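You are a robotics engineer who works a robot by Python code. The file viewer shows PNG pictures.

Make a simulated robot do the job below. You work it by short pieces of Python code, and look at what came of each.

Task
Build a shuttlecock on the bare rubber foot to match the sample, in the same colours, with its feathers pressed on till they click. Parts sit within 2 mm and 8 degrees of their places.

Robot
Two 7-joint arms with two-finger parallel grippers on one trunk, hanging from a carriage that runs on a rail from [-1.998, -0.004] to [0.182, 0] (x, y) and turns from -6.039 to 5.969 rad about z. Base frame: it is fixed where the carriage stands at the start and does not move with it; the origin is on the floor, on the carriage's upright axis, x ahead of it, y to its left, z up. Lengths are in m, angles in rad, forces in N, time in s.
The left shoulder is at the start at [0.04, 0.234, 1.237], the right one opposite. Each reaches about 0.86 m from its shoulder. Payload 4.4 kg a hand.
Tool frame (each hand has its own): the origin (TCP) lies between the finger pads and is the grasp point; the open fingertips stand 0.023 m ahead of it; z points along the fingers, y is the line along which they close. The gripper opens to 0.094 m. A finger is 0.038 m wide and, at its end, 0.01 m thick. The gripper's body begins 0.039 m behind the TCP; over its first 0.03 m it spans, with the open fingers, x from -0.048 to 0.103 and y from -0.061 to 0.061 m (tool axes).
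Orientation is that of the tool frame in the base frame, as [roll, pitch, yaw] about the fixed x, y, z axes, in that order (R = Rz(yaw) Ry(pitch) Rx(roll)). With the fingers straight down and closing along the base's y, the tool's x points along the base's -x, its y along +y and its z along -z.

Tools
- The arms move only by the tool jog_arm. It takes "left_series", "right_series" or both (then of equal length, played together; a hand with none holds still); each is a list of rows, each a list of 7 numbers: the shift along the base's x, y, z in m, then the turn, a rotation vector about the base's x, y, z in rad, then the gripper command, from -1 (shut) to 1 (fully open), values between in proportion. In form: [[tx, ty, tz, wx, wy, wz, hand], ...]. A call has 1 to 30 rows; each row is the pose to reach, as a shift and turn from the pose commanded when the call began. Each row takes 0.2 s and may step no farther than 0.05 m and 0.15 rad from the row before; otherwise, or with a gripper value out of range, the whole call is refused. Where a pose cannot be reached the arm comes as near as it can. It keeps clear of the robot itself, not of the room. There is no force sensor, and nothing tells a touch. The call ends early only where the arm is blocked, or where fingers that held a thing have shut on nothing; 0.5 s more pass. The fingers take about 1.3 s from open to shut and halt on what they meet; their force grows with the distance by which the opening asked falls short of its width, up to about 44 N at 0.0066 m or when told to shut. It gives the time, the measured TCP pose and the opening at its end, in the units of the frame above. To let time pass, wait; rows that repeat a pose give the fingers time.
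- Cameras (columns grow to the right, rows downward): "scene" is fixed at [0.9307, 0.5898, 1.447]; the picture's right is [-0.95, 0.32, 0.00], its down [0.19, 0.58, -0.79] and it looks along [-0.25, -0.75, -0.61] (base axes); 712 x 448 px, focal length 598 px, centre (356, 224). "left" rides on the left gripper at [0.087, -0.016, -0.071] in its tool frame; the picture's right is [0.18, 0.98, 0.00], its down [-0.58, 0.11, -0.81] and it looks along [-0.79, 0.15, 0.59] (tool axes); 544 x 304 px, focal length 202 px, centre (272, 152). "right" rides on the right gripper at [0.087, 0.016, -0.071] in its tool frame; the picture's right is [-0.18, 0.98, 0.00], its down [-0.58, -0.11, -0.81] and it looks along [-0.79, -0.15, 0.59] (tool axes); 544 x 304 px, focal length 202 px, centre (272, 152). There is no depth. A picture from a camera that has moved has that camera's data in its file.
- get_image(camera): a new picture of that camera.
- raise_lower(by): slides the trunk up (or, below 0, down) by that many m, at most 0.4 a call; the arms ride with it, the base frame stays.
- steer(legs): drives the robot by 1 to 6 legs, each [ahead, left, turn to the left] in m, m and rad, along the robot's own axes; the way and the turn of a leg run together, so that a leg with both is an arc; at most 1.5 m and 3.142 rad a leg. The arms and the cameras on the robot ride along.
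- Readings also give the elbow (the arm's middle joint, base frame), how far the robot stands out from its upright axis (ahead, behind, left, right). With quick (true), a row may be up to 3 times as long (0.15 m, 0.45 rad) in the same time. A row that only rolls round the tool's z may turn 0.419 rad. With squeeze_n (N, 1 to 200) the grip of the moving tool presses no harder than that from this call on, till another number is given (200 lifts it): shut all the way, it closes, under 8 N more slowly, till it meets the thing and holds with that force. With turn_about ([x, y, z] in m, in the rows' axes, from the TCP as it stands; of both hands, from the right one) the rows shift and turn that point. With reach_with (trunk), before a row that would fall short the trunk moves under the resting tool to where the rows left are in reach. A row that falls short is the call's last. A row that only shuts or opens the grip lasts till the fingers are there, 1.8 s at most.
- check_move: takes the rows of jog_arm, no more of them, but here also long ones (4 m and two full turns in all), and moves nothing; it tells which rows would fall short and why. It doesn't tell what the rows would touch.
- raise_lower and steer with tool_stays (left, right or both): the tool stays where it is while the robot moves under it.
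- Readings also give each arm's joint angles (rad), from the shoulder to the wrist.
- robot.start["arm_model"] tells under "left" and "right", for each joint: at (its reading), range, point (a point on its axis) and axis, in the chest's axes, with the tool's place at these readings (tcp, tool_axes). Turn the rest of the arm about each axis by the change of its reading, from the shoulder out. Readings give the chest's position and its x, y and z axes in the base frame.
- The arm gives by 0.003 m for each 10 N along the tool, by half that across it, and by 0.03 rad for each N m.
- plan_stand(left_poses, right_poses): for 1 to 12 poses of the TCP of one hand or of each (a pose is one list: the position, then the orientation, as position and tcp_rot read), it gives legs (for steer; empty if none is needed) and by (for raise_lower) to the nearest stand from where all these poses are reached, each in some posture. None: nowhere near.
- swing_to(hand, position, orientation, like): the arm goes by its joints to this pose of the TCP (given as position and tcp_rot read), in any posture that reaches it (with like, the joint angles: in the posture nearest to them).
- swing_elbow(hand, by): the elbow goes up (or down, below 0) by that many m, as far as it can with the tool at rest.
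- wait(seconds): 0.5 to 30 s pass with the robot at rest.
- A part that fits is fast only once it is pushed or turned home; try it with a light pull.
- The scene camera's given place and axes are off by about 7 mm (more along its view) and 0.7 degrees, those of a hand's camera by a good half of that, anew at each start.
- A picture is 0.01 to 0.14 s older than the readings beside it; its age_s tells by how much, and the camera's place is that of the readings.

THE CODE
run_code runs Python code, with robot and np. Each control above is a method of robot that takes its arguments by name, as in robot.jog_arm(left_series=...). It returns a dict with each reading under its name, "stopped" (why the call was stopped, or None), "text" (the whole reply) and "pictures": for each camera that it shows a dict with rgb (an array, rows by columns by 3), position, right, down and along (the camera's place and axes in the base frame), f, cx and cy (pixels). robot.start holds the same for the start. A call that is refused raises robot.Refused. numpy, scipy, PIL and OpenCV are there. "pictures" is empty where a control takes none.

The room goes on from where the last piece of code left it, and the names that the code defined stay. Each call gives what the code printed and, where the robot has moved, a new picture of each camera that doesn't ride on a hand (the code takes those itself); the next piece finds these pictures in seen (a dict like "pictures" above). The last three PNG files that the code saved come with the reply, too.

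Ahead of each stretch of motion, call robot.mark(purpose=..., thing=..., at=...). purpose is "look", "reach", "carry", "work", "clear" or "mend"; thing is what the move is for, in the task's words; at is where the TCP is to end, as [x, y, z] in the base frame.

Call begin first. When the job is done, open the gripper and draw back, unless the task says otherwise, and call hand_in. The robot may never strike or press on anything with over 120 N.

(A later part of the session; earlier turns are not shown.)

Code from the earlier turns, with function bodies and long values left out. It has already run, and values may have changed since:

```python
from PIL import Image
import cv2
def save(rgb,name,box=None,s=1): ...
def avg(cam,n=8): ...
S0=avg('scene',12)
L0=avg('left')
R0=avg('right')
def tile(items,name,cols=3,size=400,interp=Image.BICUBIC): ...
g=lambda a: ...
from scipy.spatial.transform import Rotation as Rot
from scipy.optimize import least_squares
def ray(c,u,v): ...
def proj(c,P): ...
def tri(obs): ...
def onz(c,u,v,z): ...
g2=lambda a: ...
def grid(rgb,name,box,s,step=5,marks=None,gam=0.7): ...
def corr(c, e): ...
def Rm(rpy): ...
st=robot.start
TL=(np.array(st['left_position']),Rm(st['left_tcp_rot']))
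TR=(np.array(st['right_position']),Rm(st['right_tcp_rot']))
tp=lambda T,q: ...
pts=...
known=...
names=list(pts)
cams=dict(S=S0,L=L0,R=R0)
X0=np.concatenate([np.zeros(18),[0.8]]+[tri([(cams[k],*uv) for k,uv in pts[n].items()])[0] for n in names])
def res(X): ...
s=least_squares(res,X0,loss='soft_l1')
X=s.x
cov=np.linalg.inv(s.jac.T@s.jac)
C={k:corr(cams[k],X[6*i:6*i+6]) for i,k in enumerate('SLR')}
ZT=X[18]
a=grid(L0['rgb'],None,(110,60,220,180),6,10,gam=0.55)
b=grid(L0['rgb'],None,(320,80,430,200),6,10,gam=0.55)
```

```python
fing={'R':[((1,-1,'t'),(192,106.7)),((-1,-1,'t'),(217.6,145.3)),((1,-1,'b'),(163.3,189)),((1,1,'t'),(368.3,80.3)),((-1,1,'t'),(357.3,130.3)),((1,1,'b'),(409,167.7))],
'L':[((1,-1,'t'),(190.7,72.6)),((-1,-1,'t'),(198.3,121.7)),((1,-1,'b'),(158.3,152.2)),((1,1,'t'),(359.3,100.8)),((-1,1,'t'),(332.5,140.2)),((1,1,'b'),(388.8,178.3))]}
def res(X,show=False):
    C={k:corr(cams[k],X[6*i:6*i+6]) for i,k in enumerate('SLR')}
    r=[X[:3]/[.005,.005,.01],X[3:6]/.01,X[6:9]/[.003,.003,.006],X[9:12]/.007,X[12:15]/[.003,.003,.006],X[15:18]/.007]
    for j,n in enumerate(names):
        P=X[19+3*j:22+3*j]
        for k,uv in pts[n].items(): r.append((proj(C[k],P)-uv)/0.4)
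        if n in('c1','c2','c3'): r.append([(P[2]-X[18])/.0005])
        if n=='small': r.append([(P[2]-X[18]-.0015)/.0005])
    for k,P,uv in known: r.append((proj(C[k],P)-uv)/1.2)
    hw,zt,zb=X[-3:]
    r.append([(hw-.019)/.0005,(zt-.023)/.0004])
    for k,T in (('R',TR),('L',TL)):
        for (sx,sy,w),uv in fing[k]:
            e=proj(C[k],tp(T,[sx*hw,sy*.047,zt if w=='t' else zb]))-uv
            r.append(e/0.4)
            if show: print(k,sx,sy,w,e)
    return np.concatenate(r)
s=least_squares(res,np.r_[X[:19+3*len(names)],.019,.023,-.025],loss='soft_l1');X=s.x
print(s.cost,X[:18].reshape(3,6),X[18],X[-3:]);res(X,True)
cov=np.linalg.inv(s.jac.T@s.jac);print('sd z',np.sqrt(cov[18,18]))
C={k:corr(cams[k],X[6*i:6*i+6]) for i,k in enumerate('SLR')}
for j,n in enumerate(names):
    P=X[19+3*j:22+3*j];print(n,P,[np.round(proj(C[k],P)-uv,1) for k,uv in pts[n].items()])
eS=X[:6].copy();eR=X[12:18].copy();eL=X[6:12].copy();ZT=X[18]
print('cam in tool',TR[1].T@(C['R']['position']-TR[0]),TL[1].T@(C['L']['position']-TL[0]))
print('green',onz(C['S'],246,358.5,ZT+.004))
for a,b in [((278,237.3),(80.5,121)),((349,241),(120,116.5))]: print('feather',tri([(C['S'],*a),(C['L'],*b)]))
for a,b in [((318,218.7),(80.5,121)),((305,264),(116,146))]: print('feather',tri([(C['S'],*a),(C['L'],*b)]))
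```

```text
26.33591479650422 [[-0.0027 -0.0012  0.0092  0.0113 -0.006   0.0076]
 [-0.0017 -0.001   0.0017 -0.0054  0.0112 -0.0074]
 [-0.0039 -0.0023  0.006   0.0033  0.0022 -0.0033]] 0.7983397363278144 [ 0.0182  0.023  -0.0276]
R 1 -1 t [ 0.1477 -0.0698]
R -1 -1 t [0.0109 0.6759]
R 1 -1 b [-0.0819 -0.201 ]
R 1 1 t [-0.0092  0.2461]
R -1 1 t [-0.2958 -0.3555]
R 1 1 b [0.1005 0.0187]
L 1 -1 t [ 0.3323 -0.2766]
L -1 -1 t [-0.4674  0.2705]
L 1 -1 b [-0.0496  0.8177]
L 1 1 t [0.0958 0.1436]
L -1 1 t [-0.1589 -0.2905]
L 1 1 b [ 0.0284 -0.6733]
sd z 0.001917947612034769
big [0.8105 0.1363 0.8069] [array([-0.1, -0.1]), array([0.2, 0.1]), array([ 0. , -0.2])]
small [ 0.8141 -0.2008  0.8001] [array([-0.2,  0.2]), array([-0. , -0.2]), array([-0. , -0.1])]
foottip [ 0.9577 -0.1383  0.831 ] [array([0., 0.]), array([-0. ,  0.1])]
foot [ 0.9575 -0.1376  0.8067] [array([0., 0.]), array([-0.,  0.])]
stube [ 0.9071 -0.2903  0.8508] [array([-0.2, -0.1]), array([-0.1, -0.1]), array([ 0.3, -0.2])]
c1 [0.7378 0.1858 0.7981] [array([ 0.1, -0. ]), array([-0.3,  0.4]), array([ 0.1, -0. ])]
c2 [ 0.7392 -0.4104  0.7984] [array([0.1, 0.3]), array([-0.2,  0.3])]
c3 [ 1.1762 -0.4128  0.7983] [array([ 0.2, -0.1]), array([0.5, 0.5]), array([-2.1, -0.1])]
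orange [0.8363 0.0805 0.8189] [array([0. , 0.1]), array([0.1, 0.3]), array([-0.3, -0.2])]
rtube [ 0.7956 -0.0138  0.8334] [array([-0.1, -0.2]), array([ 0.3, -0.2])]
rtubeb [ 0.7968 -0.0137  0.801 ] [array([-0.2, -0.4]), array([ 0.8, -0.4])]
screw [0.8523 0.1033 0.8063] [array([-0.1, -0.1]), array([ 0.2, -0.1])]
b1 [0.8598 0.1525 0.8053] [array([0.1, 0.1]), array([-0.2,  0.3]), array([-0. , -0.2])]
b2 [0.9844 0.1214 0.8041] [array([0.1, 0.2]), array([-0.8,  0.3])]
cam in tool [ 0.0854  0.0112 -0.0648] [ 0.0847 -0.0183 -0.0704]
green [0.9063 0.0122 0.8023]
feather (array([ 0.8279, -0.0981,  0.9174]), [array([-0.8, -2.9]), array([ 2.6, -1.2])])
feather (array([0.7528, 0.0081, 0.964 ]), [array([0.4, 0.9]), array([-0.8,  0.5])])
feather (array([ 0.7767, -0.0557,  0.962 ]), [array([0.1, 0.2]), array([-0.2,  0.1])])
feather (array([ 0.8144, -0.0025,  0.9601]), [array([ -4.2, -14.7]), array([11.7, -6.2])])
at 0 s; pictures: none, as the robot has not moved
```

```python
from scipy.ndimage import map_coordinates, gaussian_filter
def basis(n):
    n=np.array(n,float);n/=np.linalg.norm(n);a=np.cross([0,1,0],n);a/=np.linalg.norm(a);return a,np.cross(n,a),n
def circ(P,r,n=(0,0,1),th=None):
    if th is None: th=np.linspace(0,2*np.pi,72,endpoint=False)
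    a,b,n=basis(n);return np.asarray(P)+r*(np.outer(np.cos(th),a)+np.outer(np.sin(th),b))
def samp(rgb,uv):
    uv=np.asarray(uv);return np.stack([map_coordinates(rgb[...,k].astype(float),[uv[...,1]-.5,uv[...,0]-.5],order=3,mode='nearest') for k in range(3)],-1)
def edges(c,uv,w=2.0,closed=True):
    t=np.roll(uv,-1,0)-np.roll(uv,1,0) if closed else np.gradient(uv,axis=0)
    t/=np.linalg.norm(t,axis=1)[:,None];n=np.stack([t[:,1],-t[:,0]],1)
    s=np.arange(-w,w+.01,.05)
    pr=samp(c['rgb'],uv[:,None]+s[None,:,None]*n[:,None])
    from scipy.ndimage import gaussian_filter1d
    gr=np.linalg.norm(gaussian_filter1d(pr,6,axis=1,order=1,mode='nearest'),axis=2)/.05
    k=gr.argmax(1);ok=(k>3)&(k<len(s)-4)
    return uv+s[k][:,None]*n,gr.max(1)*ok
def polydist(poly,q):
    # signed distance from points q to closed convex polygon
    a=poly;b=np.roll(poly,-1,0);t=b-a;l=np.linalg.norm(t,axis=1);m=l>1e-9;a=a[m];t=t[m]/l[m][:,None]
    n=np.stack([t[:,1],-t[:,0]],1)
    if ((a-a.mean(0))*n).sum()<0:n=-n
    return ((q[:,None]-a[None])*n[None]).sum(2).max(1)
from scipy.spatial import ConvexHull
TH=np.linspace(0,2*np.pi,120,endpoint=False)
def sil(c,P,r,h,n=(0,0,1)):
    # silhouette of a disc whose TOP centre is P, thickness h
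    n=basis(n)[2]
    q=np.vstack([proj(c,circ(P,r,n,TH)),proj(c,circ(np.asarray(P)-n*h,r,n,TH))])
    return q[ConvexHull(q).vertices]
def resamp(poly,N):
    q=np.vstack([poly,poly[:1]]);d=np.r_[0,np.cumsum(np.linalg.norm(np.diff(q,axis=0),axis=1))];s=np.linspace(0,d[-1],N,endpoint=False)
    return np.stack([np.interp(s,d,q[:,0]),np.interp(s,d,q[:,1])],1)
def fitdisc(cs,P,r,h,n=(0,0,1),free='xyzr',w=2.0,it=3,thr=8,N=80):
    v=dict(x=P[0],y=P[1],z=P[2],r=r,h=h,a=n[0]/n[2],b=n[1]/n[2])
    mk=lambda c,v:sil(c,[v['x'],v['y'],v['z']],v['r'],v['h'],[v['a'],v['b'],1])
    for i in range(it):
        E=[]
        for c in cs:
            e,gm=edges(c,resamp(mk(c,v),N),w if i==0 else 1.5);E.append(e[gm>thr])
        def f(x):
            u=dict(v);u.update(zip(free,x))
            return np.concatenate([polydist(mk(c,u),e) for c,e in zip(cs,E)])
        s=least_squares(f,[v[k] for k in free],loss='cauchy',f_scale=.25,x_scale=[.05 if k in 'ab' else .001 for k in free],diff_step=None)
        v.update(zip(free,s.x))
    v['rms']=np.median(np.abs(s.fun))
    return {k:round(float(x),5) for k,x in v.items()},E
v,E=fitdisc([C['S'],C['L'],C['R']],[.8105,.1363,.8069],.018,.0015,[-.4,0,1],'xyzrab');print('big',v,np.degrees(np.arctan(v['a'])))
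print('small',fitdisc([C['L'],C['R']],[.8141,-.2008,.8],.012,.0015,free='xyzr')[0])
print('green',fitdisc([C['S']],[.9063,.0122,.8023],.015,.004,free='xyrh')[0])
print('foot',fitdisc([C['S'],C['R']],[.9575,-.1376,.8067],.021,.005,free='xyzrh')[0])
print(robot.check_move(right_series=[[0,0,-0.01,0,0,0,1]])['text'])
```

```text
big {'x': 0.81067, 'y': 0.13622, 'z': 0.8075, 'r': 0.01791, 'h': 0.0015, 'a': -0.36945, 'b': 0.00613, 'rms': 0.15103} -20.276750675471497
small {'x': 0.81495, 'y': -0.2009, 'z': 0.80076, 'r': 0.01067, 'h': 0.0015, 'a': 0.0, 'b': 0.0, 'rms': 0.09738}
green {'x': 0.9065, 'y': 0.01244, 'z': 0.8023, 'r': 0.01502, 'h': 0.0042, 'a': 0.0, 'b': 0.0, 'rms': 0.09338}
foot {'x': 0.95783, 'y': -0.13765, 'z': 0.80775, 'r': 0.01875, 'h': 0.00767, 'a': 0.0, 'b': 0.0, 'rms': 0.15219}
every row is in reach
at 0 s; pictures: scene
```

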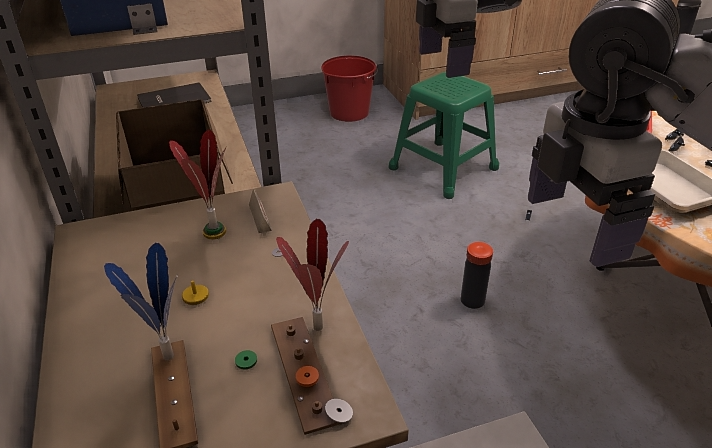

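```python
AM=robot.start['arm_model']['right']
q0=np.array(AM['at']);QR=np.array(AM['range']);AP=np.array(AM['point']);AX=np.array(AM['axis']);AX/=np.linalg.norm(AX,axis=1)[:,None]
def fk(q,chest):
    R=chest[1].copy();t=chest[0].copy();P=[];A=[]
    for i in range(7):
        P.append(R@AP[i]+t);A.append(R@AX[i])
        Ri=Rot.from_rotvec(AX[i]*(q[i]-q0[i])).as_matrix()
        t=t+R@(AP[i]-Ri@AP[i]);R=R@Ri
    return R@np.array(AM['tcp'])+t,R@np.array(AM['tool_axes']).T,np.array(P),np.array(A)
def Rz(a): return Rot.from_rotvec([0,0,a]).as_matrix()
def Ry(a): return Rot.from_rotvec([0,a,0]).as_matrix()
RD=np.diag([-1.,1,-1])
def ori(yaw,lean=0): return Rz(np.radians(yaw))@Ry(-np.radians(lean))@RD   # lean: fingers point forward by that many degrees
def ik(p,R,chest,qi,ez=None):
    def f(q):
        a,b,P,_=fk(q,chest)
        r=[(a-p)*100,Rot.from_matrix(b@R.T).as_rotvec()*20,(q-qi)*.01]
        if ez is not None:r.append([(P[3,2]-ez)*1])
        return np.concatenate(r)
    s=least_squares(f,np.clip(qi,QR[:,0]+.01,QR[:,1]-.01),bounds=(QR[:,0],QR[:,1]))
    a,b,P,_=fk(s.x,chest);return s.x,np.linalg.norm(a-p),P[3]
print(ori(0,20)[:,2])
for uv in [(107,264.5),(157,243),(177,276),(122,296)]: print('blue tip',onz(C['S'],*uv,.969))
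for uv in [(278,237.3),(318,218.7),(349,241),(305,264)]: print('red tip',onz(C['S'],*uv,.963))
for uv in [(171,141),(208.5,130),(226,147),(184,160)]: print('sample tip',onz(C['S'],*uv,.98))
print('blue tube top',onz(C['S'],164.3,339,.84))
print('sign',[onz(C['S'],*uv,.8) for uv in [(259,233),(271,231),(249,205)]])
for turn,hz in ((.8,1.237),(.9,1.237),(1.0,1.237),(1.0,1.29)):
    ch=(np.array([.179,0,hz]),Rz(turn));print(turn,hz)
    q=q0.copy()
    for nm,pp,RR,ez in [('hov',[.77,.136,.92],ori(0,20),1.22),('big',[.803,.136,.828],ori(0,20),1.17),('green',[.9065,.012,.823],ori(-25),1.17),('foot',[.958,-.138,.83],ori(0),1.17),('small',[.815,-.2,.823],ori(0),1.17),('tuft',[.785,-.018,.83],ori(19,70),1.1),('tuftf',[.945,-.138,.85],ori(0,70),1.1)]:
        q,e,el=ik(np.array(pp),RR,ch,q,ez);print('  ',nm,np.round(q,2),round(e,4),el)
```

```text
[ 0.342   0.     -0.9397]
blue tip [ 1.047  -0.0409  0.969 ]
blue tip [ 0.9865 -0.0642  0.969 ]
blue tip [0.968  0.0086 0.969 ]
blue tip [1.0307 0.0229 0.969 ]
red tip [ 0.8371 -0.0327  0.963 ]
red tip [ 0.777  -0.0549  0.963 ]
red tip [0.7523 0.005  0.963 ]
red tip [0.8173 0.0304 0.963 ]
sample tip [ 0.9473 -0.3107  0.98  ]
sample tip [ 0.886  -0.3281  0.98  ]
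sample tip [ 0.8674 -0.2621  0.98  ]
sample tip [ 0.9335 -0.2436  0.98  ]
blue tube top [ 1.0057 -0.0235  0.84  ]
sign [array([ 0.8342, -0.2646,  0.8   ]), array([ 0.813 , -0.2633,  0.8   ]), array([ 0.8353, -0.3558,  0.8   ])]
0.8 1.237
   hov [ 1.55  0.93 -2.03  1.88  1.04 -1.22  1.94] 0.0 [ 0.7498 -0.1542  1.2185]
   big [ 1.37  0.85 -2.04  1.63  0.97 -1.04  1.89] 0.0 [ 0.7448 -0.1302  1.17  ]
   green [ 1.31  1.03 -1.95  1.24  1.64 -0.96  1.45] 0.0 [ 0.739  -0.1994  1.1698]
   foot [ 1.18  1.22 -1.81  1.08  1.75 -0.97  0.62] 0.0 [ 0.7186 -0.2714  1.1703]
   small [ 0.54  1.56 -1.31  1.7   1.44 -0.81  0.99] 0.0 [ 0.6605 -0.3776  1.2119]
   tuft [ 0.52  1.21 -1.49  1.95 -0.56 -1.29  2.17] 0.0 [ 0.6761 -0.3123  1.0993]
   tuftf [ 0.06  1.25 -0.72  1.6  -0.38 -0.99  2.08] 0.0 [ 0.6471 -0.3554  1.1014]
0.9 1.237
   hov [ 1.55  1.08 -2.04  1.96  1.   -1.24  1.97] 0.0 [ 0.7608 -0.1528  1.2183]
   big [ 1.33  1.   -2.    1.71  0.92 -1.06  1.93] 0.0 [ 0.7569 -0.13    1.1701]
   green [ 1.2   1.19 -1.82  1.33  1.58 -0.97  1.49] 0.0 [ 0.746  -0.2046  1.17  ]
   foot [ 0.87  1.37 -1.47  1.15  1.7  -0.97  0.64] 0.0 [ 0.7211 -0.2744  1.1714]
   small [ 1.87  1.79 -2.57  1.73  1.36 -0.9   0.95] 0.0 [ 0.6439 -0.3855  1.1929]
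   tuft [ 0.16  1.28 -1.16  1.99 -0.6  -1.3   2.2 ] 0.0 [ 0.6831 -0.3055  1.1056]
   tuftf [-0.43  1.22 -0.22  1.64 -0.41 -0.97  2.07] 0.0 [ 0.6435 -0.3534  1.1009]
1.0 1.237
   hov [ 1.54  1.23 -2.04  2.03  0.97 -1.25  1.99] 0.0 [ 0.7685 -0.1517  1.2179]
   big [ 1.25  1.15 -1.93  1.78  0.87 -1.08  1.96] 0.0 [ 0.7659 -0.1294  1.1703]
   green [ 0.96  1.34 -1.56  1.4   1.53 -0.97  1.5 ] 0.0 [ 0.7499 -0.2066  1.1709]
   foot [-0.04  1.45 -0.56  1.2   1.68 -0.97  0.63] 0.0 [ 0.7218 -0.2726  1.1737]
   small [ 1.88  2.01 -2.48  1.75  1.3  -0.99  0.88] 0.0 [ 0.6223 -0.3871  1.1715]
   tuft [-0.41  1.26 -0.59  2.02 -0.66 -1.28  2.18] 0.0 [ 0.6769 -0.3072  1.1049]
   tuftf [-0.76  1.12  0.13  1.67 -0.45 -0.95  2.07] 0.0 [ 0.6366 -0.349   1.1003]
1.0 1.29
   hov [ 1.14  1.2  -1.71  1.95  0.85 -1.25  1.96] 0.0 [ 0.7619 -0.1526  1.2185]
   big [ 0.94  1.09 -1.64  1.66  0.78 -1.07  1.91] 0.0 [ 0.7521 -0.13    1.1702]
   green [ 0.6   1.23 -1.17  1.26  1.43 -0.98  1.45] 0.0 [ 0.7383 -0.1981  1.1707]
   foot [ 0.03  1.29 -0.55  1.06  1.56 -0.99  0.58] 0.0 [ 0.713  -0.2596  1.1712]
   small [ 1.54  1.69 -2.57  1.63  1.49 -0.54  0.98] 0.0 [ 0.696  -0.3203  1.2648]
   tuft [-0.41  1.08 -0.54  1.85 -0.78 -1.16  2.15] 0.0 [ 0.6402 -0.3112  1.1034]
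   tuftf [-0.57  0.99  0.01  1.51 -0.58 -0.86  2.06] 0.0 [ 0.6166 -0.3325  1.1004]
at 0 s; pictures: none, as the robot has not moved
```

```python
def vert(obs):
    A=[];b=[]
    for c,u,v in obs:
        o,d=ray(c,u,v);n=np.array([-d[1],d[0]]);n/=np.linalg.norm(n);A.append(n);b.append(n@o[:2])
    return np.linalg.lstsq(np.array(A),np.array(b),rcond=None)[0]
print('post',vert([(C['S'],280,178),(C['R'],234,100)]))
for turn,hz in ((.5,1.237),(.6,1.237),(.7,1.237)):
    ch=(np.array([.179,0,hz]),Rz(turn));print(turn,hz,fk(q0,ch)[0])
    q=q0.copy()
    for nm,pp,RR,ez in [('hov',[.77,.136,.92],ori(0,20),1.22),('big',[.803,.136,.828],ori(0,20),1.17),('green',[.9065,.012,.823],ori(-25),1.17),('foot',[.958,-.138,.825],ori(0),1.17),('small',[.815,-.2,.823],ori(0),1.17),('tuft',[.785,-.018,.83],ori(19,70),1.1),('tuftf',[.945,-.138,.85],ori(0,70),1.1)]:
        q,e,el=ik(np.array(pp),RR,ch,q,ez);print('  ',nm,np.round(q,2),round(e,4),el)
```

```text
post [ 0.7586 -0.4346]
0.5 1.237 [ 0.7456 -0.0015  1.0856]
   hov [ 1.56  0.49 -2.03  1.61  1.16 -1.16  1.79] 0.0 [ 0.7006 -0.1559  1.2188]
   big [ 1.43  0.4  -2.13  1.33  1.15 -0.96  1.73] 0.0 [ 0.691  -0.1242  1.1699]
   green [ 1.43  0.48 -2.26  0.86  2.02 -0.93  1.21] 0.0 [ 0.6948 -0.1564  1.1686]
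   foot [ 1.43  0.6  -2.48  0.68  2.38 -0.91  0.34] 0.0 [ 0.6952 -0.2092  1.1681]
   small [ 1.25  1.15 -1.87  1.53  1.44 -0.97  0.93] 0.0 [ 0.6313 -0.3962  1.1713]
   tuft [ 1.07  0.87 -2.    1.8  -0.44 -1.22  2.17] 0.0 [ 0.6521 -0.3143  1.0996]
   tuftf [ 0.97  0.97 -1.65  1.41 -0.28 -0.95  2.09] 0.0 [ 0.6367 -0.3489  1.1005]
0.6 1.237 [0.7429 0.055  1.0856]
   hov [ 1.56  0.64 -2.03  1.71  1.11 -1.18  1.85] 0.0 [ 0.7194 -0.1562  1.2187]
   big [ 1.42  0.55 -2.1   1.44  1.08 -0.99  1.79] 0.0 [ 0.7116 -0.1278  1.1699]
   green [ 1.4   0.68 -2.13  1.01  1.83 -0.94  1.33] 0.0 [ 0.7139 -0.1774  1.1693]
   foot [ 1.38  0.85 -2.19  0.85  2.03 -0.93  0.5 ] 0.0 [ 0.7072 -0.2415  1.1695]
   small [ 1.06  1.3  -1.68  1.6   1.4  -0.98  0.95] 0.0 [ 0.6352 -0.3995  1.1715]
   tuft [ 0.97  1.   -1.92  1.86 -0.48 -1.25  2.17] 0.0 [ 0.6636 -0.3137  1.0994]
   tuftf [ 0.8   1.1  -1.47  1.49 -0.31 -0.97  2.08] 0.0 [ 0.6433 -0.3534  1.1007]
0.7 1.237 [0.7346 0.1111 1.0856]
   hov [ 1.56  0.78 -2.03  1.8   1.08 -1.2   1.9 ] 0.0 [ 0.7359 -0.1555  1.2187]
   big [ 1.4   0.7  -2.07  1.54  1.02 -1.02  1.85] 0.0 [ 0.7296 -0.1296  1.17  ]
   green [ 1.37  0.86 -2.04  1.14  1.72 -0.95  1.4 ] 0.0 [ 0.7284 -0.1908  1.1695]
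   foot [ 1.32  1.04 -2.02  0.98  1.87 -0.95  0.57] 0.0 [ 0.7151 -0.2584  1.1698]
   small [ 0.56  1.43 -1.19  1.65  1.37 -0.97  0.96] 0.0 [ 0.6378 -0.3993  1.1741]
   tuft [ 0.8   1.11 -1.76  1.91 -0.52 -1.27  2.17] 0.0 [ 0.6711 -0.3136  1.0986]
   tuftf [ 0.5   1.2  -1.17  1.55 -0.34 -0.99  2.08] 0.0 [ 0.6469 -0.3555  1.1011]
at 0 s; pictures: none, as the robot has not moved
```

```python
robot.mark(purpose='reach',thing='large steel washer',at=[0.803,0.136,0.828])
r=robot.steer(legs=[[0.178,0,0],[0,0,0.65]])
print(r['text'])
views=[]
def state(r): return (np.array(r['right_position']),Rm(r['right_tcp_rot']))
def shot(r,name,n=6):
    c=avg('right',n);c['T']=state(r);c['name']=name;c['gap']=r['right_finger_gap'];c['q']=np.array(r['right_joint angles']);c['chest']=(np.array(r['chest position']),np.array(r['chest axes']).T);views.append(c);return c
R0['T']=TR;R0['name']='start';views.append(R0)
V1=shot(r,'stand')
print(V1['T'][1].T@(V1['position']-V1['T'][0]),TR[1].T@(R0['position']-TR[0]))
save(g(V1['rgb']),'r.png',None,2.4)
```

```text
time_s: 3.1
left_position: [0.514, 0.5214, 1.114]
left_tcp_rot: [-3.14, 0.0, -2.484]
left_finger_gap: 0.0939
left_joint angles: [1.236, 0.548, -0.923, 1.545, 1.243, -2.009, 0.827]
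left_elbow: [0.2136, 0.5403, 1.1476]
right_position: [0.738, 0.0886, 1.0859]
right_tcp_rot: [-3.141, 0.002, -2.484]
right_finger_gap: 0.094
right_joint angles: [1.042, 0.805, -0.815, 1.906, 1.321, -2.011, 0.906]
right_elbow: [0.7056, -0.2103, 1.1178]
trunk travel left (down, up): [-0.374, 0.396]
robot x, y, heading: [0.1783, 0.0023, 0.657]
stands out: [0.64, 0.094, 0.493, 0.572]
chest position: [0.1778, 0.0, 1.2372]
chest axes: [[0.7917, 0.6109, 0.0], [-0.6109, 0.7917, 0.0006], [0.0003, -0.0005, 1.0]]
[ 0.0866  0.0151 -0.0699] [ 0.0881  0.0157 -0.0702]
at 3 s; pictures: scene, r.png
```

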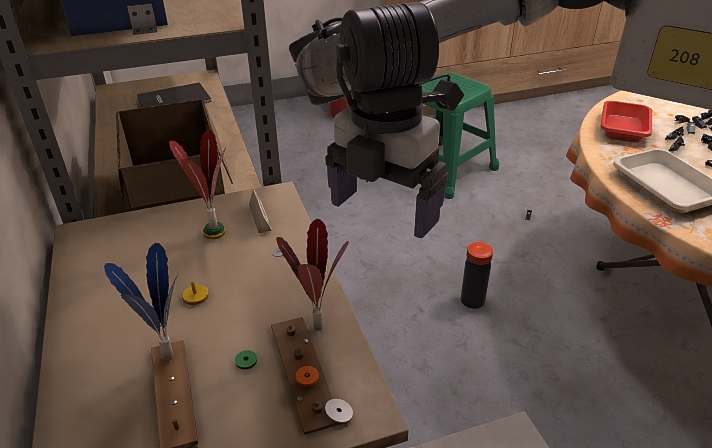

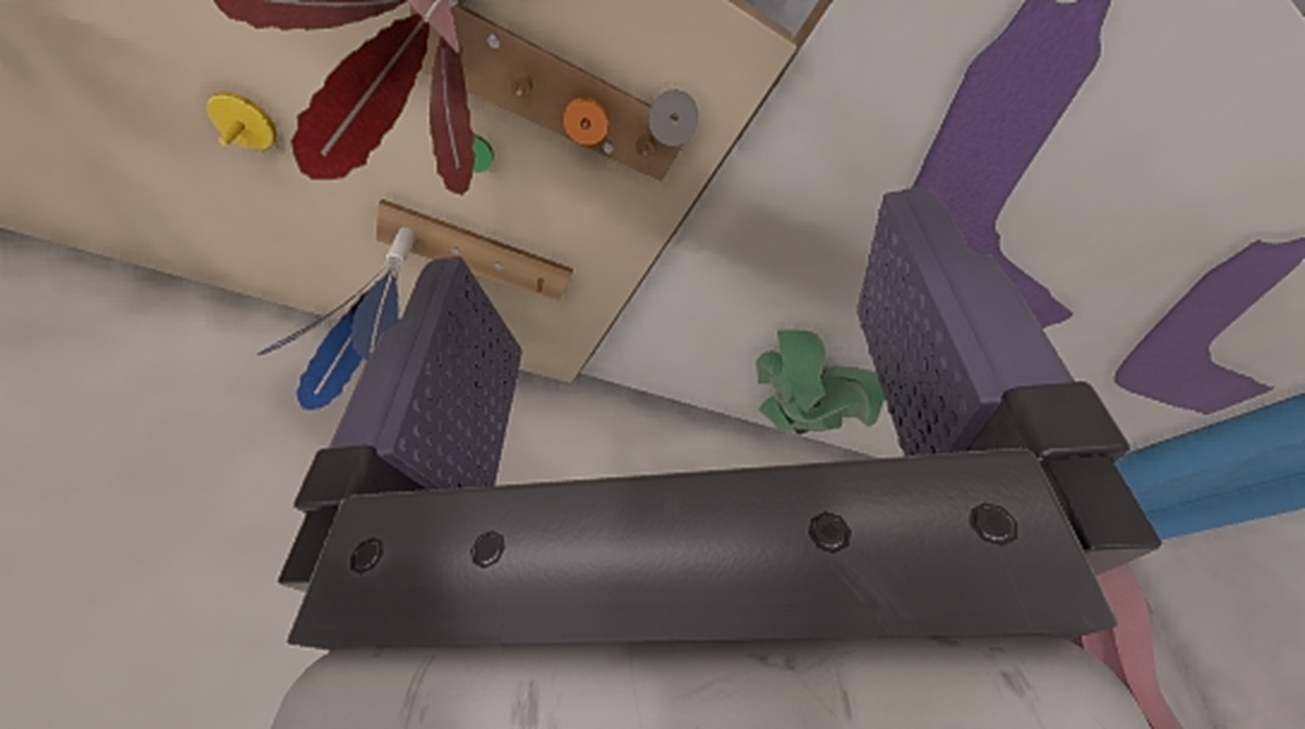

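```python
def tuftpts(base,tips):
    out=[]
    base=np.array(base)
    for t in tips:
        t=np.array(t);d=t-base;side=np.cross(d,[0,0,1]);side/=np.linalg.norm(side)
        for s in np.linspace(0,1,21):
            w=0.016*np.sqrt(max(0,1-((s-.62)/.39)**2))
            for k in(-1,0,1): out.append(base+s*d+k*w*side)
    for z in np.linspace(.8,base[2],5): out.append([base[0],base[1],z])
    return np.array(out)
OBS=dict(red=tuftpts([.7956,-.0138,.8334],[[.8371,-.0327,.963],[.777,-.0549,.963],[.7523,.005,.963],[.8173,.0304,.963]]),
blue=tuftpts([1.0057,-.0235,.84],[[1.047,-.0409,.969],[.9865,-.0642,.969],[.966,.002,.969],[1.028,.02,.969]]),
sample=tuftpts([.9071,-.2903,.8508],[[.9473,-.3107,.98],[.886,-.3281,.98],[.8674,-.2621,.98],[.9335,-.2436,.98]]),
post=np.array([[.7586,-.4346,z] for z in np.arange(.8,1.5,.02)]),
sign=np.array([[.824,y,z] for y in np.arange(-.355,-.26,.01) for z in (.81,.83,.845)]))
def dbox(P,lo,hi): return np.linalg.norm(np.maximum(np.maximum(np.array(lo)-P,P-np.array(hi)),0),axis=1)
def dcap(P,a,b,r):
    a=np.array(a);b=np.array(b);t=np.clip((P-a)@(b-a)/max((b-a)@(b-a),1e-9),0,1);return np.linalg.norm(P-a-t[:,None]*(b-a),axis=1)-r
def clear(p,R,gap=.094,el=None,skip=()):
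    best=(9,'')
    for n,W in OBS.items():
        if n in skip: continue
        P=(W-p)@R
        D=dict(f1=dbox(P,[-.019,gap/2,-.045],[.019,gap/2+.014,.023]),f2=dbox(P,[-.019,-gap/2-.014,-.045],[.019,-gap/2,.023]),
          body=dbox(P,[-.03,-.052,-.11],[.03,.052,-.039]),box=dbox(P,[-.048,-.02,-.1],[0,.02,-.055]),cam=dbox(P,[.04,-.008,-.115],[.11,.04,-.06]),
          wrist=dcap(P,[0,0,-.15],[0,0,-.165],.056))
        if el is not None:
            D['fore']=dcap(W,p+R@[0,0,-.162],el,.05);D['elbow']=dcap(W,el,el,.085)
        for k,d in D.items():
            if d.min()<best[0]:best=(round(float(d.min()),3),n+'/'+k)
    return best
CH=(np.array([.178,0.0005,1.237]),Rz(.657))
qc=np.array(r['right_joint angles']);print(fk(qc,CH)[0])
ph=np.array([.779,.136,.893]);Rh=ori(0,20)
qh,e,el=ik(ph,Rh,CH,np.array([1.5,.7,-2.0,1.7,1.1,-1.2,1.9]),1.18);print(qh,e,el)
for s_ in np.linspace(0,1,11):
    a,b,P,_=fk(qc+(qh-qc)*s_,CH);print(a,np.round(b[:,2],2),P[3],clear(a,b,.094,P[3]))
```

```text
[0.7378 0.0877 1.0855]
[ 1.4128  0.7305 -1.897   1.6924  1.0178 -1.2223  1.8151] 6.979730292489563e-09 [ 0.7243 -0.1618  1.1801]
[0.7378 0.0877 1.0855] [ 0. -0. -1.] [ 0.7053 -0.2097  1.1163] (0.102, 'red/f2')
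[0.7375 0.1044 1.0669] [ 0.03 -0.   -1.  ] [ 0.708  -0.2031  1.1217] (0.089, 'red/f2')
[0.7378 0.1187 1.0475] [ 0.06 -0.   -1.  ] [ 0.7104 -0.1969  1.1273] (0.079, 'red/f2')
[0.7389 0.1303 1.0276] [ 0.09 -0.   -1.  ] [ 0.7127 -0.1911  1.1332] (0.073, 'red/f2')
[0.7408 0.1393 1.0073] [ 0.12 -0.   -0.99] [ 0.7148 -0.1856  1.1392] (0.07, 'red/f2')
[0.7439 0.1456 0.987 ] [ 0.16 -0.   -0.99] [ 0.7167 -0.1806  1.1454] (0.067, 'red/f2')
[0.7482 0.1491 0.9668] [ 0.19 -0.   -0.98] [ 0.7185 -0.176   1.1519] (0.066, 'red/f2')
[0.7538 0.1499 0.947 ] [ 0.23 -0.   -0.97] [ 0.7202 -0.1718  1.1586] (0.066, 'red/f2')
[0.7608 0.1479 0.928 ] [ 0.27 -0.   -0.96] [ 0.7217 -0.168   1.1655] (0.063, 'red/f2')
[0.7692 0.1433 0.9099] [ 0.31 -0.   -0.95] [ 0.7231 -0.1647  1.1727] (0.057, 'red/f2')
[0.779 0.136 0.893] [ 0.34 -0.   -0.94] [ 0.7243 -0.1618  1.1801] (0.05, 'red/f2')
at 3 s; pictures: none, as the robot has not moved
```

```python
robot.mark(purpose='reach',thing='large steel washer',at=[0.803,0.136,0.828])
r=robot.swing_to(hand='right',position=ph.tolist(),orientation=Rot.from_matrix(Rh).as_euler('xyz').tolist(),like=qh.tolist())
print(r['text'])
V2=shot(r,'hovbig')
print(V2['T'][1].T@(V2['position']-V2['T'][0]),fk(V2['q'],CH)[0])
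save(g(V2['rgb']),'r.png',None,2.4)
```

```text
time_s: 5.5
left_position: [0.5142, 0.521, 1.1138]
left_tcp_rot: [3.141, 0.0, -2.484]
left_finger_gap: 0.0939
left_joint angles: [1.236, 0.548, -0.923, 1.543, 1.243, -2.011, 0.829]
left_elbow: [0.2153, 0.5415, 1.1488]
right_position: [0.7793, 0.1359, 0.8929]
right_tcp_rot: [-3.139, 0.346, 3.138]
right_finger_gap: 0.094
right_joint angles: [1.365, 0.738, -1.827, 1.691, 0.995, -1.262, 1.796]
right_elbow: [0.7234, -0.1647, 1.1676]
trunk travel left (down, up): [-0.374, 0.396]
robot x, y, heading: [0.1783, 0.0024, 0.657]
stands out: [0.64, 0.094, 0.492, 0.542]
chest position: [0.1781, -0.0004, 1.2369]
chest axes: [[0.7915, 0.6112, 0.0], [-0.6112, 0.7915, 0.0001], [0.0, 0.0, 1.0]]
[ 0.0883  0.0172 -0.0702] [0.7784 0.1366 0.8929]
at 6 s; pictures: scene, r.png
```

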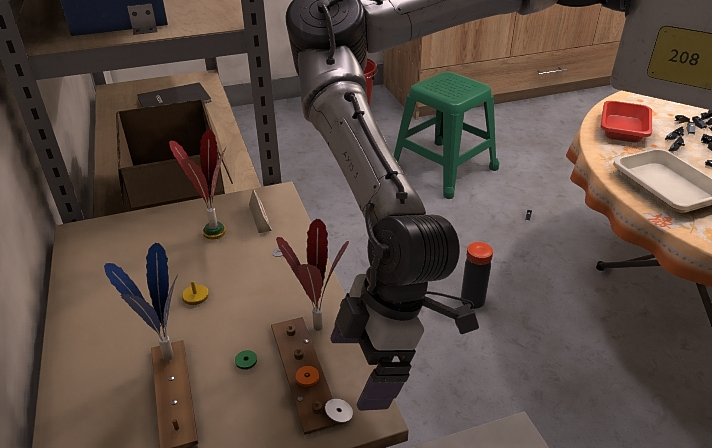

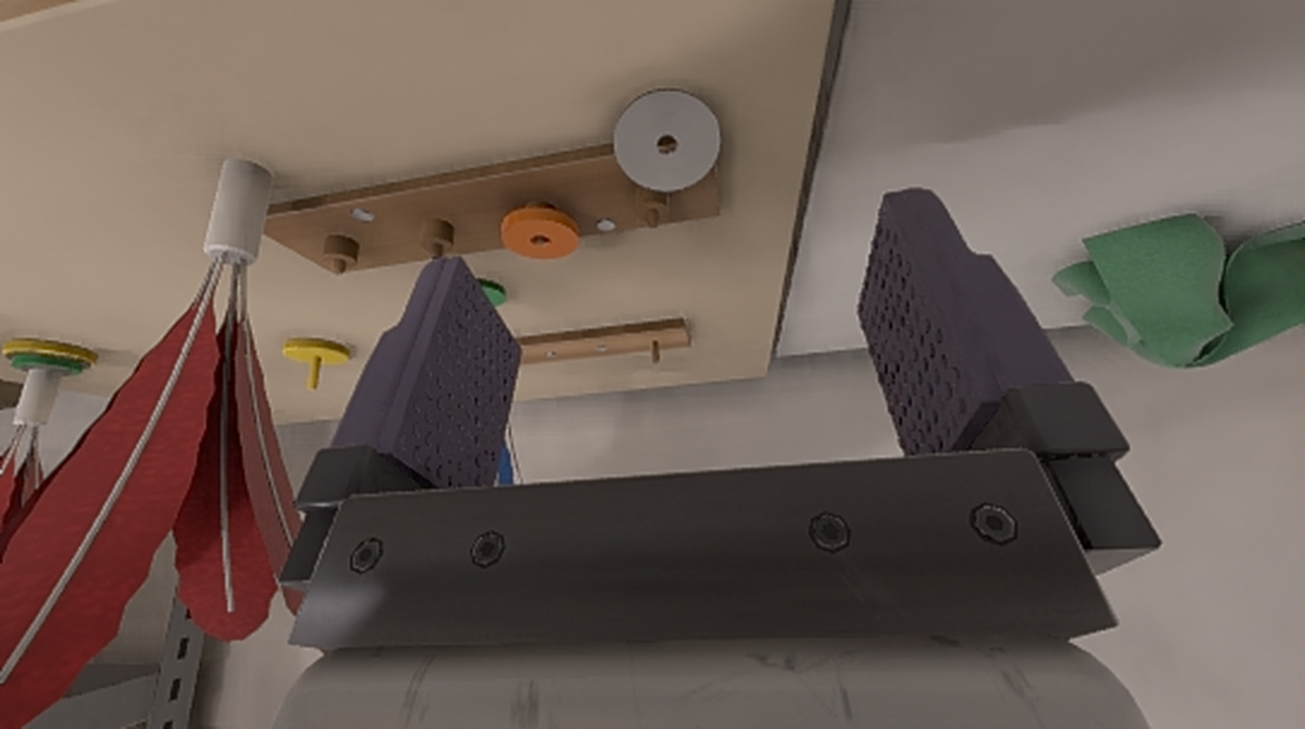

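```python
S2=avg('scene',6)
a=grid(V2['rgb'],None,(0,130,55,185),12,5)
b=grid(V2['rgb'],None,(104,122,159,177),12,5)
Image.fromarray(np.hstack([a,b])).save('a.png')
grid(V2['rgb'],'r.png',(75,25,335,165),5.5,10)
grid(V1['rgb'],'l.png',(75,0,345,175),5,10)
```

```text
at 6 s; pictures: a.png, r.png, l.png
```

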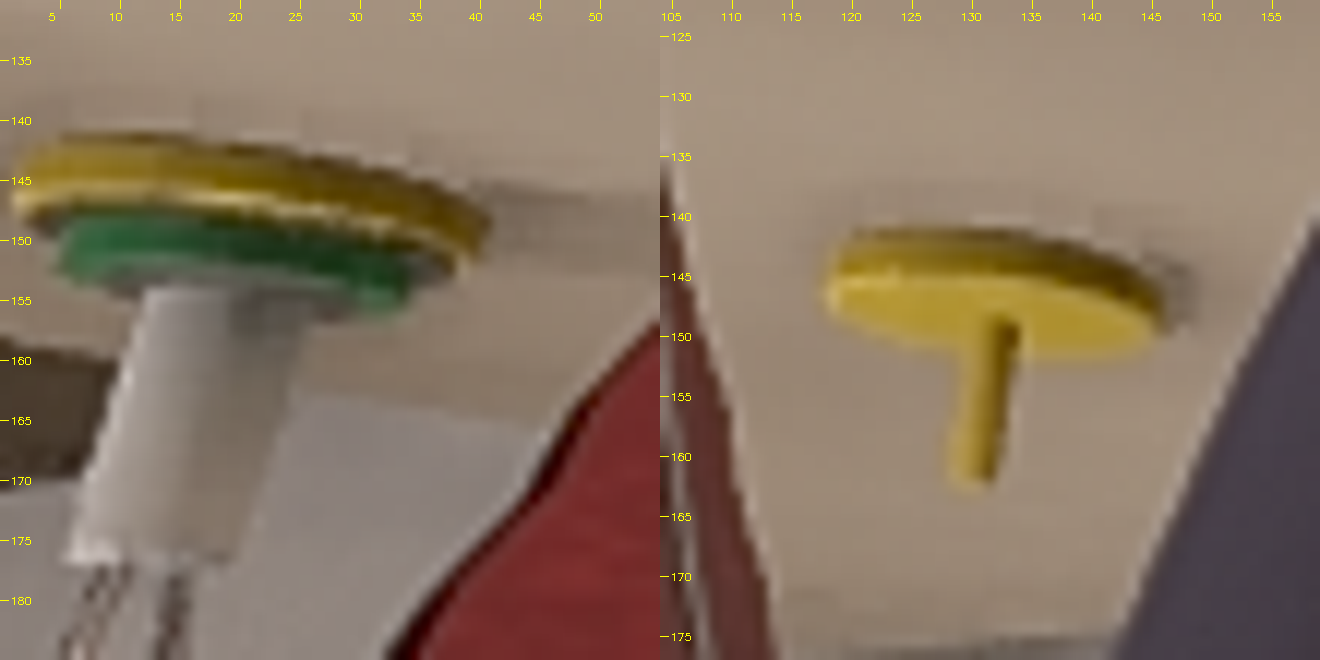

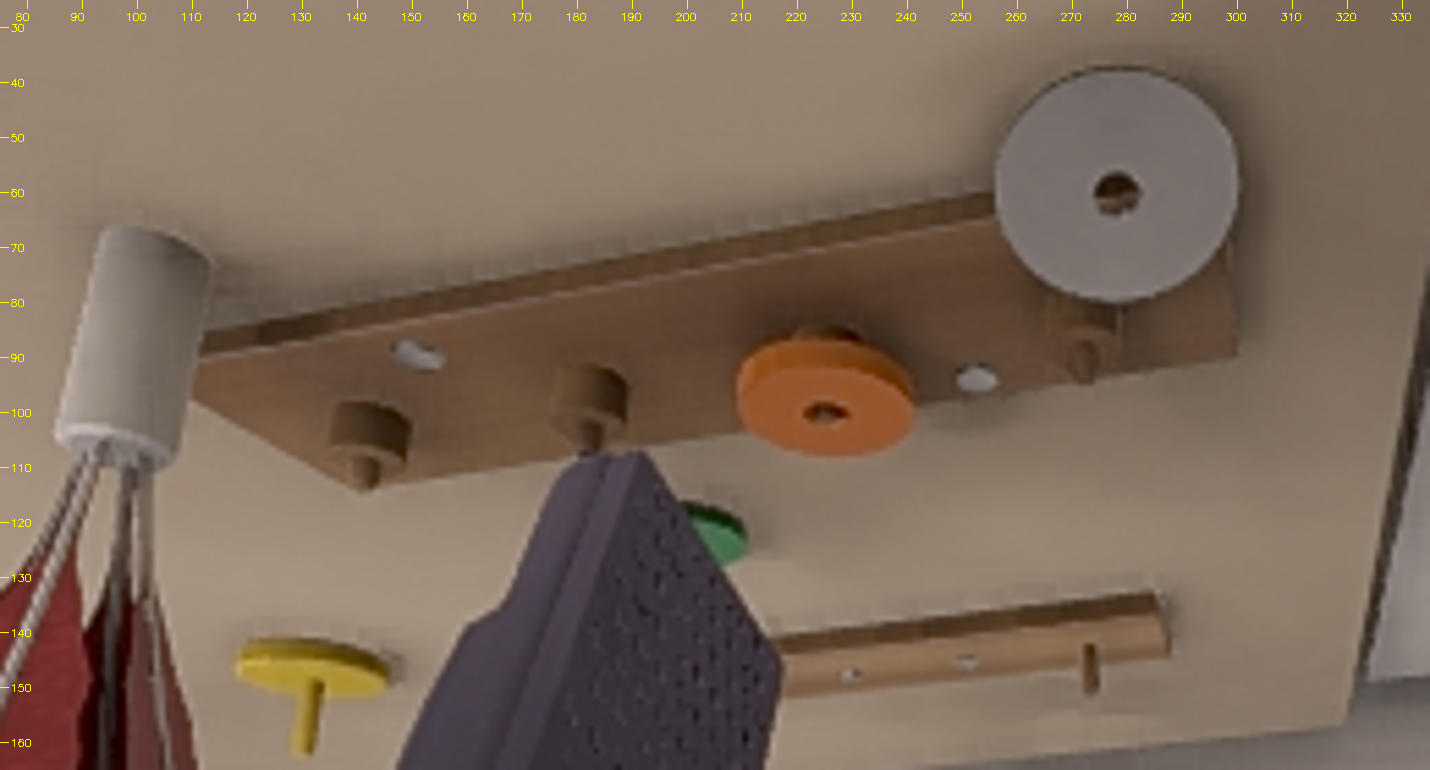

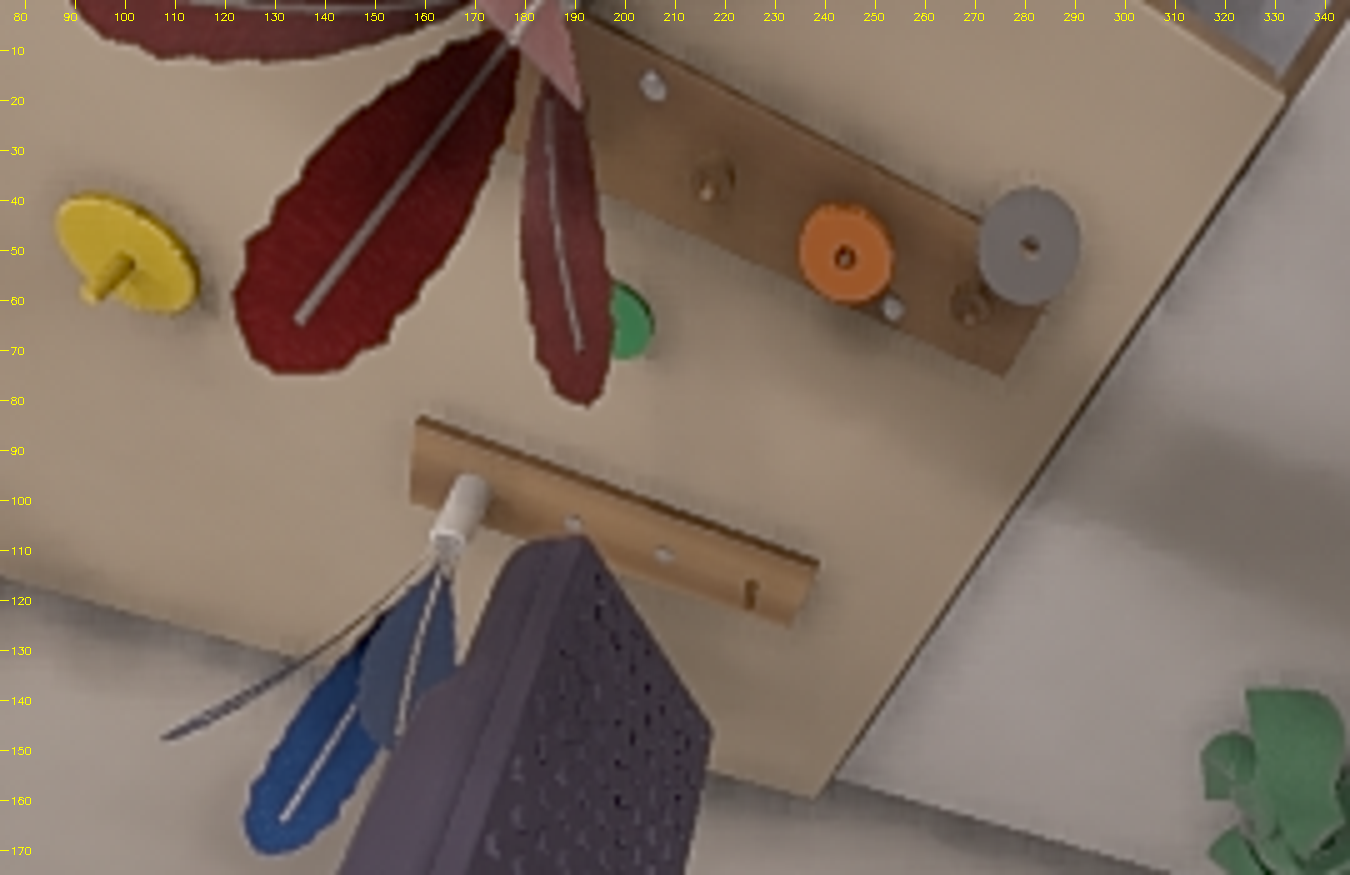

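```python
def camM(c):
    M=np.stack([c['right'],c['down'],c['along']],1);U,_,Vt=np.linalg.svd(M);return U@Vt
MN=Rot.from_matrix([v['T'][1].T@camM(v) for v in views]).mean().as_matrix();print(MN.T)
for v in views: print(Rot.from_matrix(MN.T@v['T'][1].T@camM(v)).as_rotvec())
PN=np.array([.0873,.016,-.0706])
def mkcam(T,m,base):
    o=dict(base);o['position']=T[0]+T[1]@(PN+m[:3]);M=T[1]@MN@Rot.from_rotvec(m[3:6]).as_matrix();o['right'],o['down'],o['along']=M.T
    if len(m)>6:o['f']=202.3*(1+m[6])
    o['T']=T;return o
def Tcam(v):
    R=camM(v)@MN.T;return (np.array(v['position'])-R@PN,R)
for n in pts:
    if 'R' in pts[n]: pts[n]['start']=pts[n].pop('R')
def add(view,**k):
    for n,uv in k.items(): pts.setdefault(n,{})[view]=uv
f2=lambda x,y:(75+x/5.5,25+y/5.5)
f1=lambda x,y:(75+x/5,y/5)
add('hovbig',big=f2(1117,193.5),orange=f2(826,413),screw=f2(978,378),screw2=f2(418,355),b1=f2(1238,354),b2=f2(1158,612),b3=f2(1171,654),foottip=(129.9,162.3),foot=(131.9,148.4),rtube=f2(113,447),c4=f2(1345,722),stube=(12.4,176.6),scr3=f2(850,674),scr4=f2(966,662),b4=f2(352,490))
add('stand',big=f1(1030.5,245.5),orange=f1(845,258),screw=f1(893,308),screw2=f1(653,86),b1=f1(1003,378),b2=f1(818,568),b3=f1(791,626),foottip=f1(89,295),foot=f1(126,262),c1=f1(1284,96),c4=f1(815,797),scr3=f1(574,524),scr4=f1(664,554))
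pts['foot'].pop('stand')
add('S',screw2=(306.3,341),scr3=(171.3,378.3),scr4=(174.2,402),b4=(271,324.7))
pts.pop('rtubeb');pts['c3'].pop('start')
VD=lambda:{v['name']:v for v in views}
known=[('S','L',[-.019,-.047,.023],(532,203.6)),('S','L',[.019,-.047,.023],(563.6,196.6)),('S','start',[-.019,-.047,.023],(420.8,54.4)),('S','start',[.019,-.047,.023],(441,51.3))]
PW={}
def BA(fsig=1e-4,show=True):
    global eS,eL,MT,ZT,CC,PW,HW
    names=list(pts);nv=len(views);vd=VD();base=dict(S=S0,L=L0,**vd)
    o=23+6*nv
    X0=np.concatenate([np.zeros(19),[.7995,.0185,.023,-.0276],np.zeros(6*nv)]+[PW[n] if n in PW else tri([(base[k],*uv) for k,uv in pts[n].items()])[0] for n in names])
    def un(X):
        C=dict(S=corr(S0,X[:6]),L=corr(L0,X[6:12]));C['L']['T']=TL
        for i,v in enumerate(views):
            d=X[23+6*i:29+6*i];C[v['name']]=mkcam((v['T'][0]+d[:3],Rot.from_rotvec(d[3:]).as_matrix()@v['T'][1]),X[12:19],v)
        return C
    TC=[Tcam(v) for v in views]
    def res(X):
        C=un(X);zt,hw,ft,fb=X[19:23]
        r=[X[:3]/[.005,.005,.01],X[3:6]/.01,X[6:9]/.004,X[9:12]/.007,X[12:15]/.004,X[15:18]/.007,[X[18]/fsig,(hw-.0185)/.0007,(ft-.023)/.0003]]
        for i,v in enumerate(views):
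            d=X[23+6*i:29+6*i];T=C[v['name']]['T']
            r+=[d[:3]/.0006,d[3:]/.0015,(T[0]-TC[i][0])/.0006,Rot.from_matrix(T[1]@TC[i][1].T).as_rotvec()/.0015]
        for j,n in enumerate(names):
            P=X[o+3*j:o+3+3*j]
            for k,uv in pts[n].items(): r.append((proj(C[k],P)-uv)/0.35)
            if n in('c1','c2','c3','c4'): r.append([(P[2]-zt)/.0005])
            if n=='small': r.append([(P[2]-zt-.0015)/.0005])
        for k,w,q,uv in known: r.append((proj(C[k],tp(C[w]['T'],q))-uv)/1.2)
        for k,w in (('R','start'),('L','L')):
            for (sx,sy,e),uv in fing[k]:
                r.append((proj(C[w],tp(C[w]['T'],[sx*hw,sy*.047,ft if e=='t' else fb]))-uv)/(0.4 if k=='R' else .8))
        return np.concatenate(r)
    s=least_squares(res,X0,loss='soft_l1',x_scale=.001);X=s.x
    CC=un(X);eS=X[:6];eL=X[6:12];MT=X[12:19];ZT=X[19];HW=X[20]
    cov=np.linalg.inv(s.jac.T@s.jac);sd=np.sqrt(np.diag(cov))
    PW={n:X[o+3*j:o+3+3*j] for j,n in enumerate(names)}
    print('cost',s.cost,'mount',MT,'sd',sd[12:19],'zt..',X[19:23],sd[19])
    if show:
        print(X[23:o].reshape(-1,6))
        for n in names: print(n,PW[n],{k:tuple(np.round(proj(CC[k],PW[n])-uv,1).tolist()) for k,uv in pts[n].items()})
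BA(.02,False);BA()
```

```text
[[-0.184   0.9829  0.0005]
 [-0.5809 -0.1084 -0.8068]
 [-0.7929 -0.1487  0.5909]]
[-0.0012 -0.0002 -0.0012]
[ 0.0016 -0.0023  0.0005]
[-0.0004  0.0025  0.0007]
cost 28.22105263404095 mount [-0.0021 -0.0045  0.0061  0.0004 -0.0009 -0.0041 -0.0033] sd [0.0004 0.0002 0.0005 0.002  0.0017 0.0012 0.0029] zt.. [ 0.7971  0.0182  0.0229 -0.0276] 0.0009802337758611204
cost 28.852660896532242 mount [-0.0019 -0.0045  0.0058  0.0009 -0.0005 -0.0041 -0.    ] sd [0.0003 0.0002 0.0004 0.002  0.0016 0.0012 0.0001] zt.. [ 0.7967  0.0183  0.0229 -0.0277] 0.0009405405832644648
[[-0.0004 -0.0001 -0.0001 -0.0002 -0.0005  0.0006]
 [ 0.0005 -0.0005 -0.0004 -0.0016  0.0005 -0.0012]
 [-0.0005  0.0014 -0.0004  0.0006 -0.0006  0.0008]]
big [0.8126 0.1366 0.8059] {'S': (-0.1, -0.2), 'L': (0.2, -0.0), 'start': (0.1, -0.1), 'hovbig': (-0.0, -0.1), 'stand': (-0.0, 0.1)}
small [ 0.8159 -0.2018  0.7987] {'S': (-0.2, 0.2), 'L': (0.0, -0.2), 'start': (-0.1, -0.2)}
foottip [ 0.9601 -0.139   0.83  ] {'S': (0.2, 0.3), 'start': (-0.0, 0.1), 'hovbig': (-0.1, -0.1), 'stand': (-0.2, 0.4)}
foot [ 0.9599 -0.1387  0.8057] {'S': (0.1, 0.0), 'start': (-0.1, 0.1), 'hovbig': (0.1, 0.0)}
stube [ 0.9092 -0.292   0.8495] {'S': (-0.3, 0.0), 'L': (0.0, -0.1), 'start': (0.2, -0.3), 'hovbig': (-0.1, 0.1)}
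c1 [0.7397 0.1863 0.7966] {'S': (0.1, 0.0), 'L': (-0.2, 0.2), 'start': (0.2, 0.0), 'stand': (-0.1, -0.0)}
c2 [ 0.7406 -0.412   0.7968] {'S': (0.1, 0.2), 'start': (-0.1, 0.2)}
c3 [ 1.1799 -0.4174  0.7966] {'S': (0.1, -0.2), 'L': (0.2, 0.2)}
orange [0.8386 0.0806 0.8184] {'S': (-0.1, -0.1), 'L': (-0.2, -0.1), 'start': (0.1, 0.6), 'hovbig': (0.1, -0.1), 'stand': (-0.0, -0.1)}
rtube [ 0.7973 -0.0142  0.833 ] {'S': (-0.1, -0.5), 'L': (0.2, -0.1), 'hovbig': (0.0, -0.1)}
screw [0.8546 0.1037 0.8056] {'S': (-0.0, 0.0), 'L': (0.4, -0.1), 'hovbig': (-0.1, 0.1), 'stand': (-0.0, -0.1)}
b1 [0.8621 0.1525 0.8039] {'S': (0.1, 0.0), 'L': (-0.2, 0.1), 'start': (-0.2, -0.1), 'hovbig': (0.1, 0.1), 'stand': (0.1, -0.1)}
b2 [0.9872 0.1227 0.8054] {'S': (0.1, 0.1), 'L': (-0.4, 0.7), 'hovbig': (-0.1, -0.2), 'stand': (0.1, 0.3)}
screw2 [0.8227 0.0119 0.8053] {'hovbig': (-0.1, 0.1), 'stand': (0.2, -0.1), 'S': (-0.1, 0.1)}
b3 [1.0283 0.1228 0.8056] {'hovbig': (0.1, 0.1), 'stand': (-0.1, -0.1)}
c4 [1.1778 0.1873 0.7967] {'hovbig': (-0.0, 0.1), 'stand': (0.0, -0.0)}
scr3 [1.009  0.0179 0.807 ] {'hovbig': (0.1, 0.2), 'stand': (-0.2, -0.2), 'S': (0.0, 0.1)}
scr4 [1.0087 0.0574 0.8071] {'hovbig': (-0.0, -0.0), 'stand': (0.1, -0.0), 'S': (-0.0, -0.0)}
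b4 [ 0.8629 -0.0374  0.8038] {'hovbig': (0.1, -0.1), 'S': (0.0, -0.2)}
at 6 s; pictures: none, as the robot has not moved
```

```python
cs=[CC['S'],CC['L'],CC['stand'],CC['hovbig']]
v,E=fitdisc(cs,PW['big'],.018,.0015,[-.37,0,1],'xyzrab');print(v,np.degrees(np.arctan(v['a'])))
v2,E2=fitdisc(cs,PW['big'],.018,.0015,[-.37,0,1],'xyzrabh');print(v2)
v3,E3=fitdisc([CC['hovbig']],PW['big'],v['r'],.0015,[-.37,0,1],'xyzab');print(v3)
c=CC['hovbig'];nB=basis([v['a'],v['b'],1])[2];PB=np.array([v['x'],v['y'],v['z']])
grid(c['rgb'],'r.png',(245,28,315,98),14,5,[proj(c,circ(PB,v['r'],nB)),proj(c,circ(PB-nB*.0015,v['r'],nB)),proj(c,circ(PB,.0033,nB,TH[::6]))],gam=.6)
print('lowest point',circ(PB-nB*.0015,v['r'],nB)[:,2].min())
for uv in [f2(990,219),f2(600,287),f2(220,353)]: print('board top edge',onz(c,*uv,.804))
def onx(c,u,v,x):
    o,d=ray(c,u,v);return o+d*(x-o[0])/d[0]
for uv in [f2(990,191),f2(600,261),f2(220,328)]: print('board low edge',onx(c,*uv,.815))
T=c['T'];print('in tool',T[1].T@(PB-T[0]),T[1].T@nB,T[0])
```

```text
{'x': 0.81281, 'y': 0.13648, 'z': 0.80633, 'r': 0.0179, 'h': 0.0015, 'a': -0.34798, 'b': -0.01036, 'rms': 0.19975} -19.18687446689172
{'x': 0.81315, 'y': 0.13653, 'z': 0.80599, 'r': 0.01806, 'h': 0.0, 'a': -0.32379, 'b': 0.00893, 'rms': 0.16833}
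{'x': 0.81261, 'y': 0.13651, 'z': 0.80701, 'r': 0.0179, 'h': 0.0015, 'a': -0.27929, 'b': 0.00245, 'rms': 0.09933}
lowest point 0.7990305499710775
board top edge [0.8156 0.1165 0.804 ]
board top edge [0.8155 0.0511 0.804 ]
board top edge [ 0.8154 -0.0204  0.804 ]
board low edge [0.815  0.1168 0.7994]
board low edge [0.815  0.0511 0.7994]
board low edge [ 0.815  -0.0209  0.7992]
in tool [-0.0027 -0.0005  0.0926] [-0.0118 -0.0127 -0.9999] [0.7788 0.1373 0.8925]
at 6 s; pictures: r.png
```

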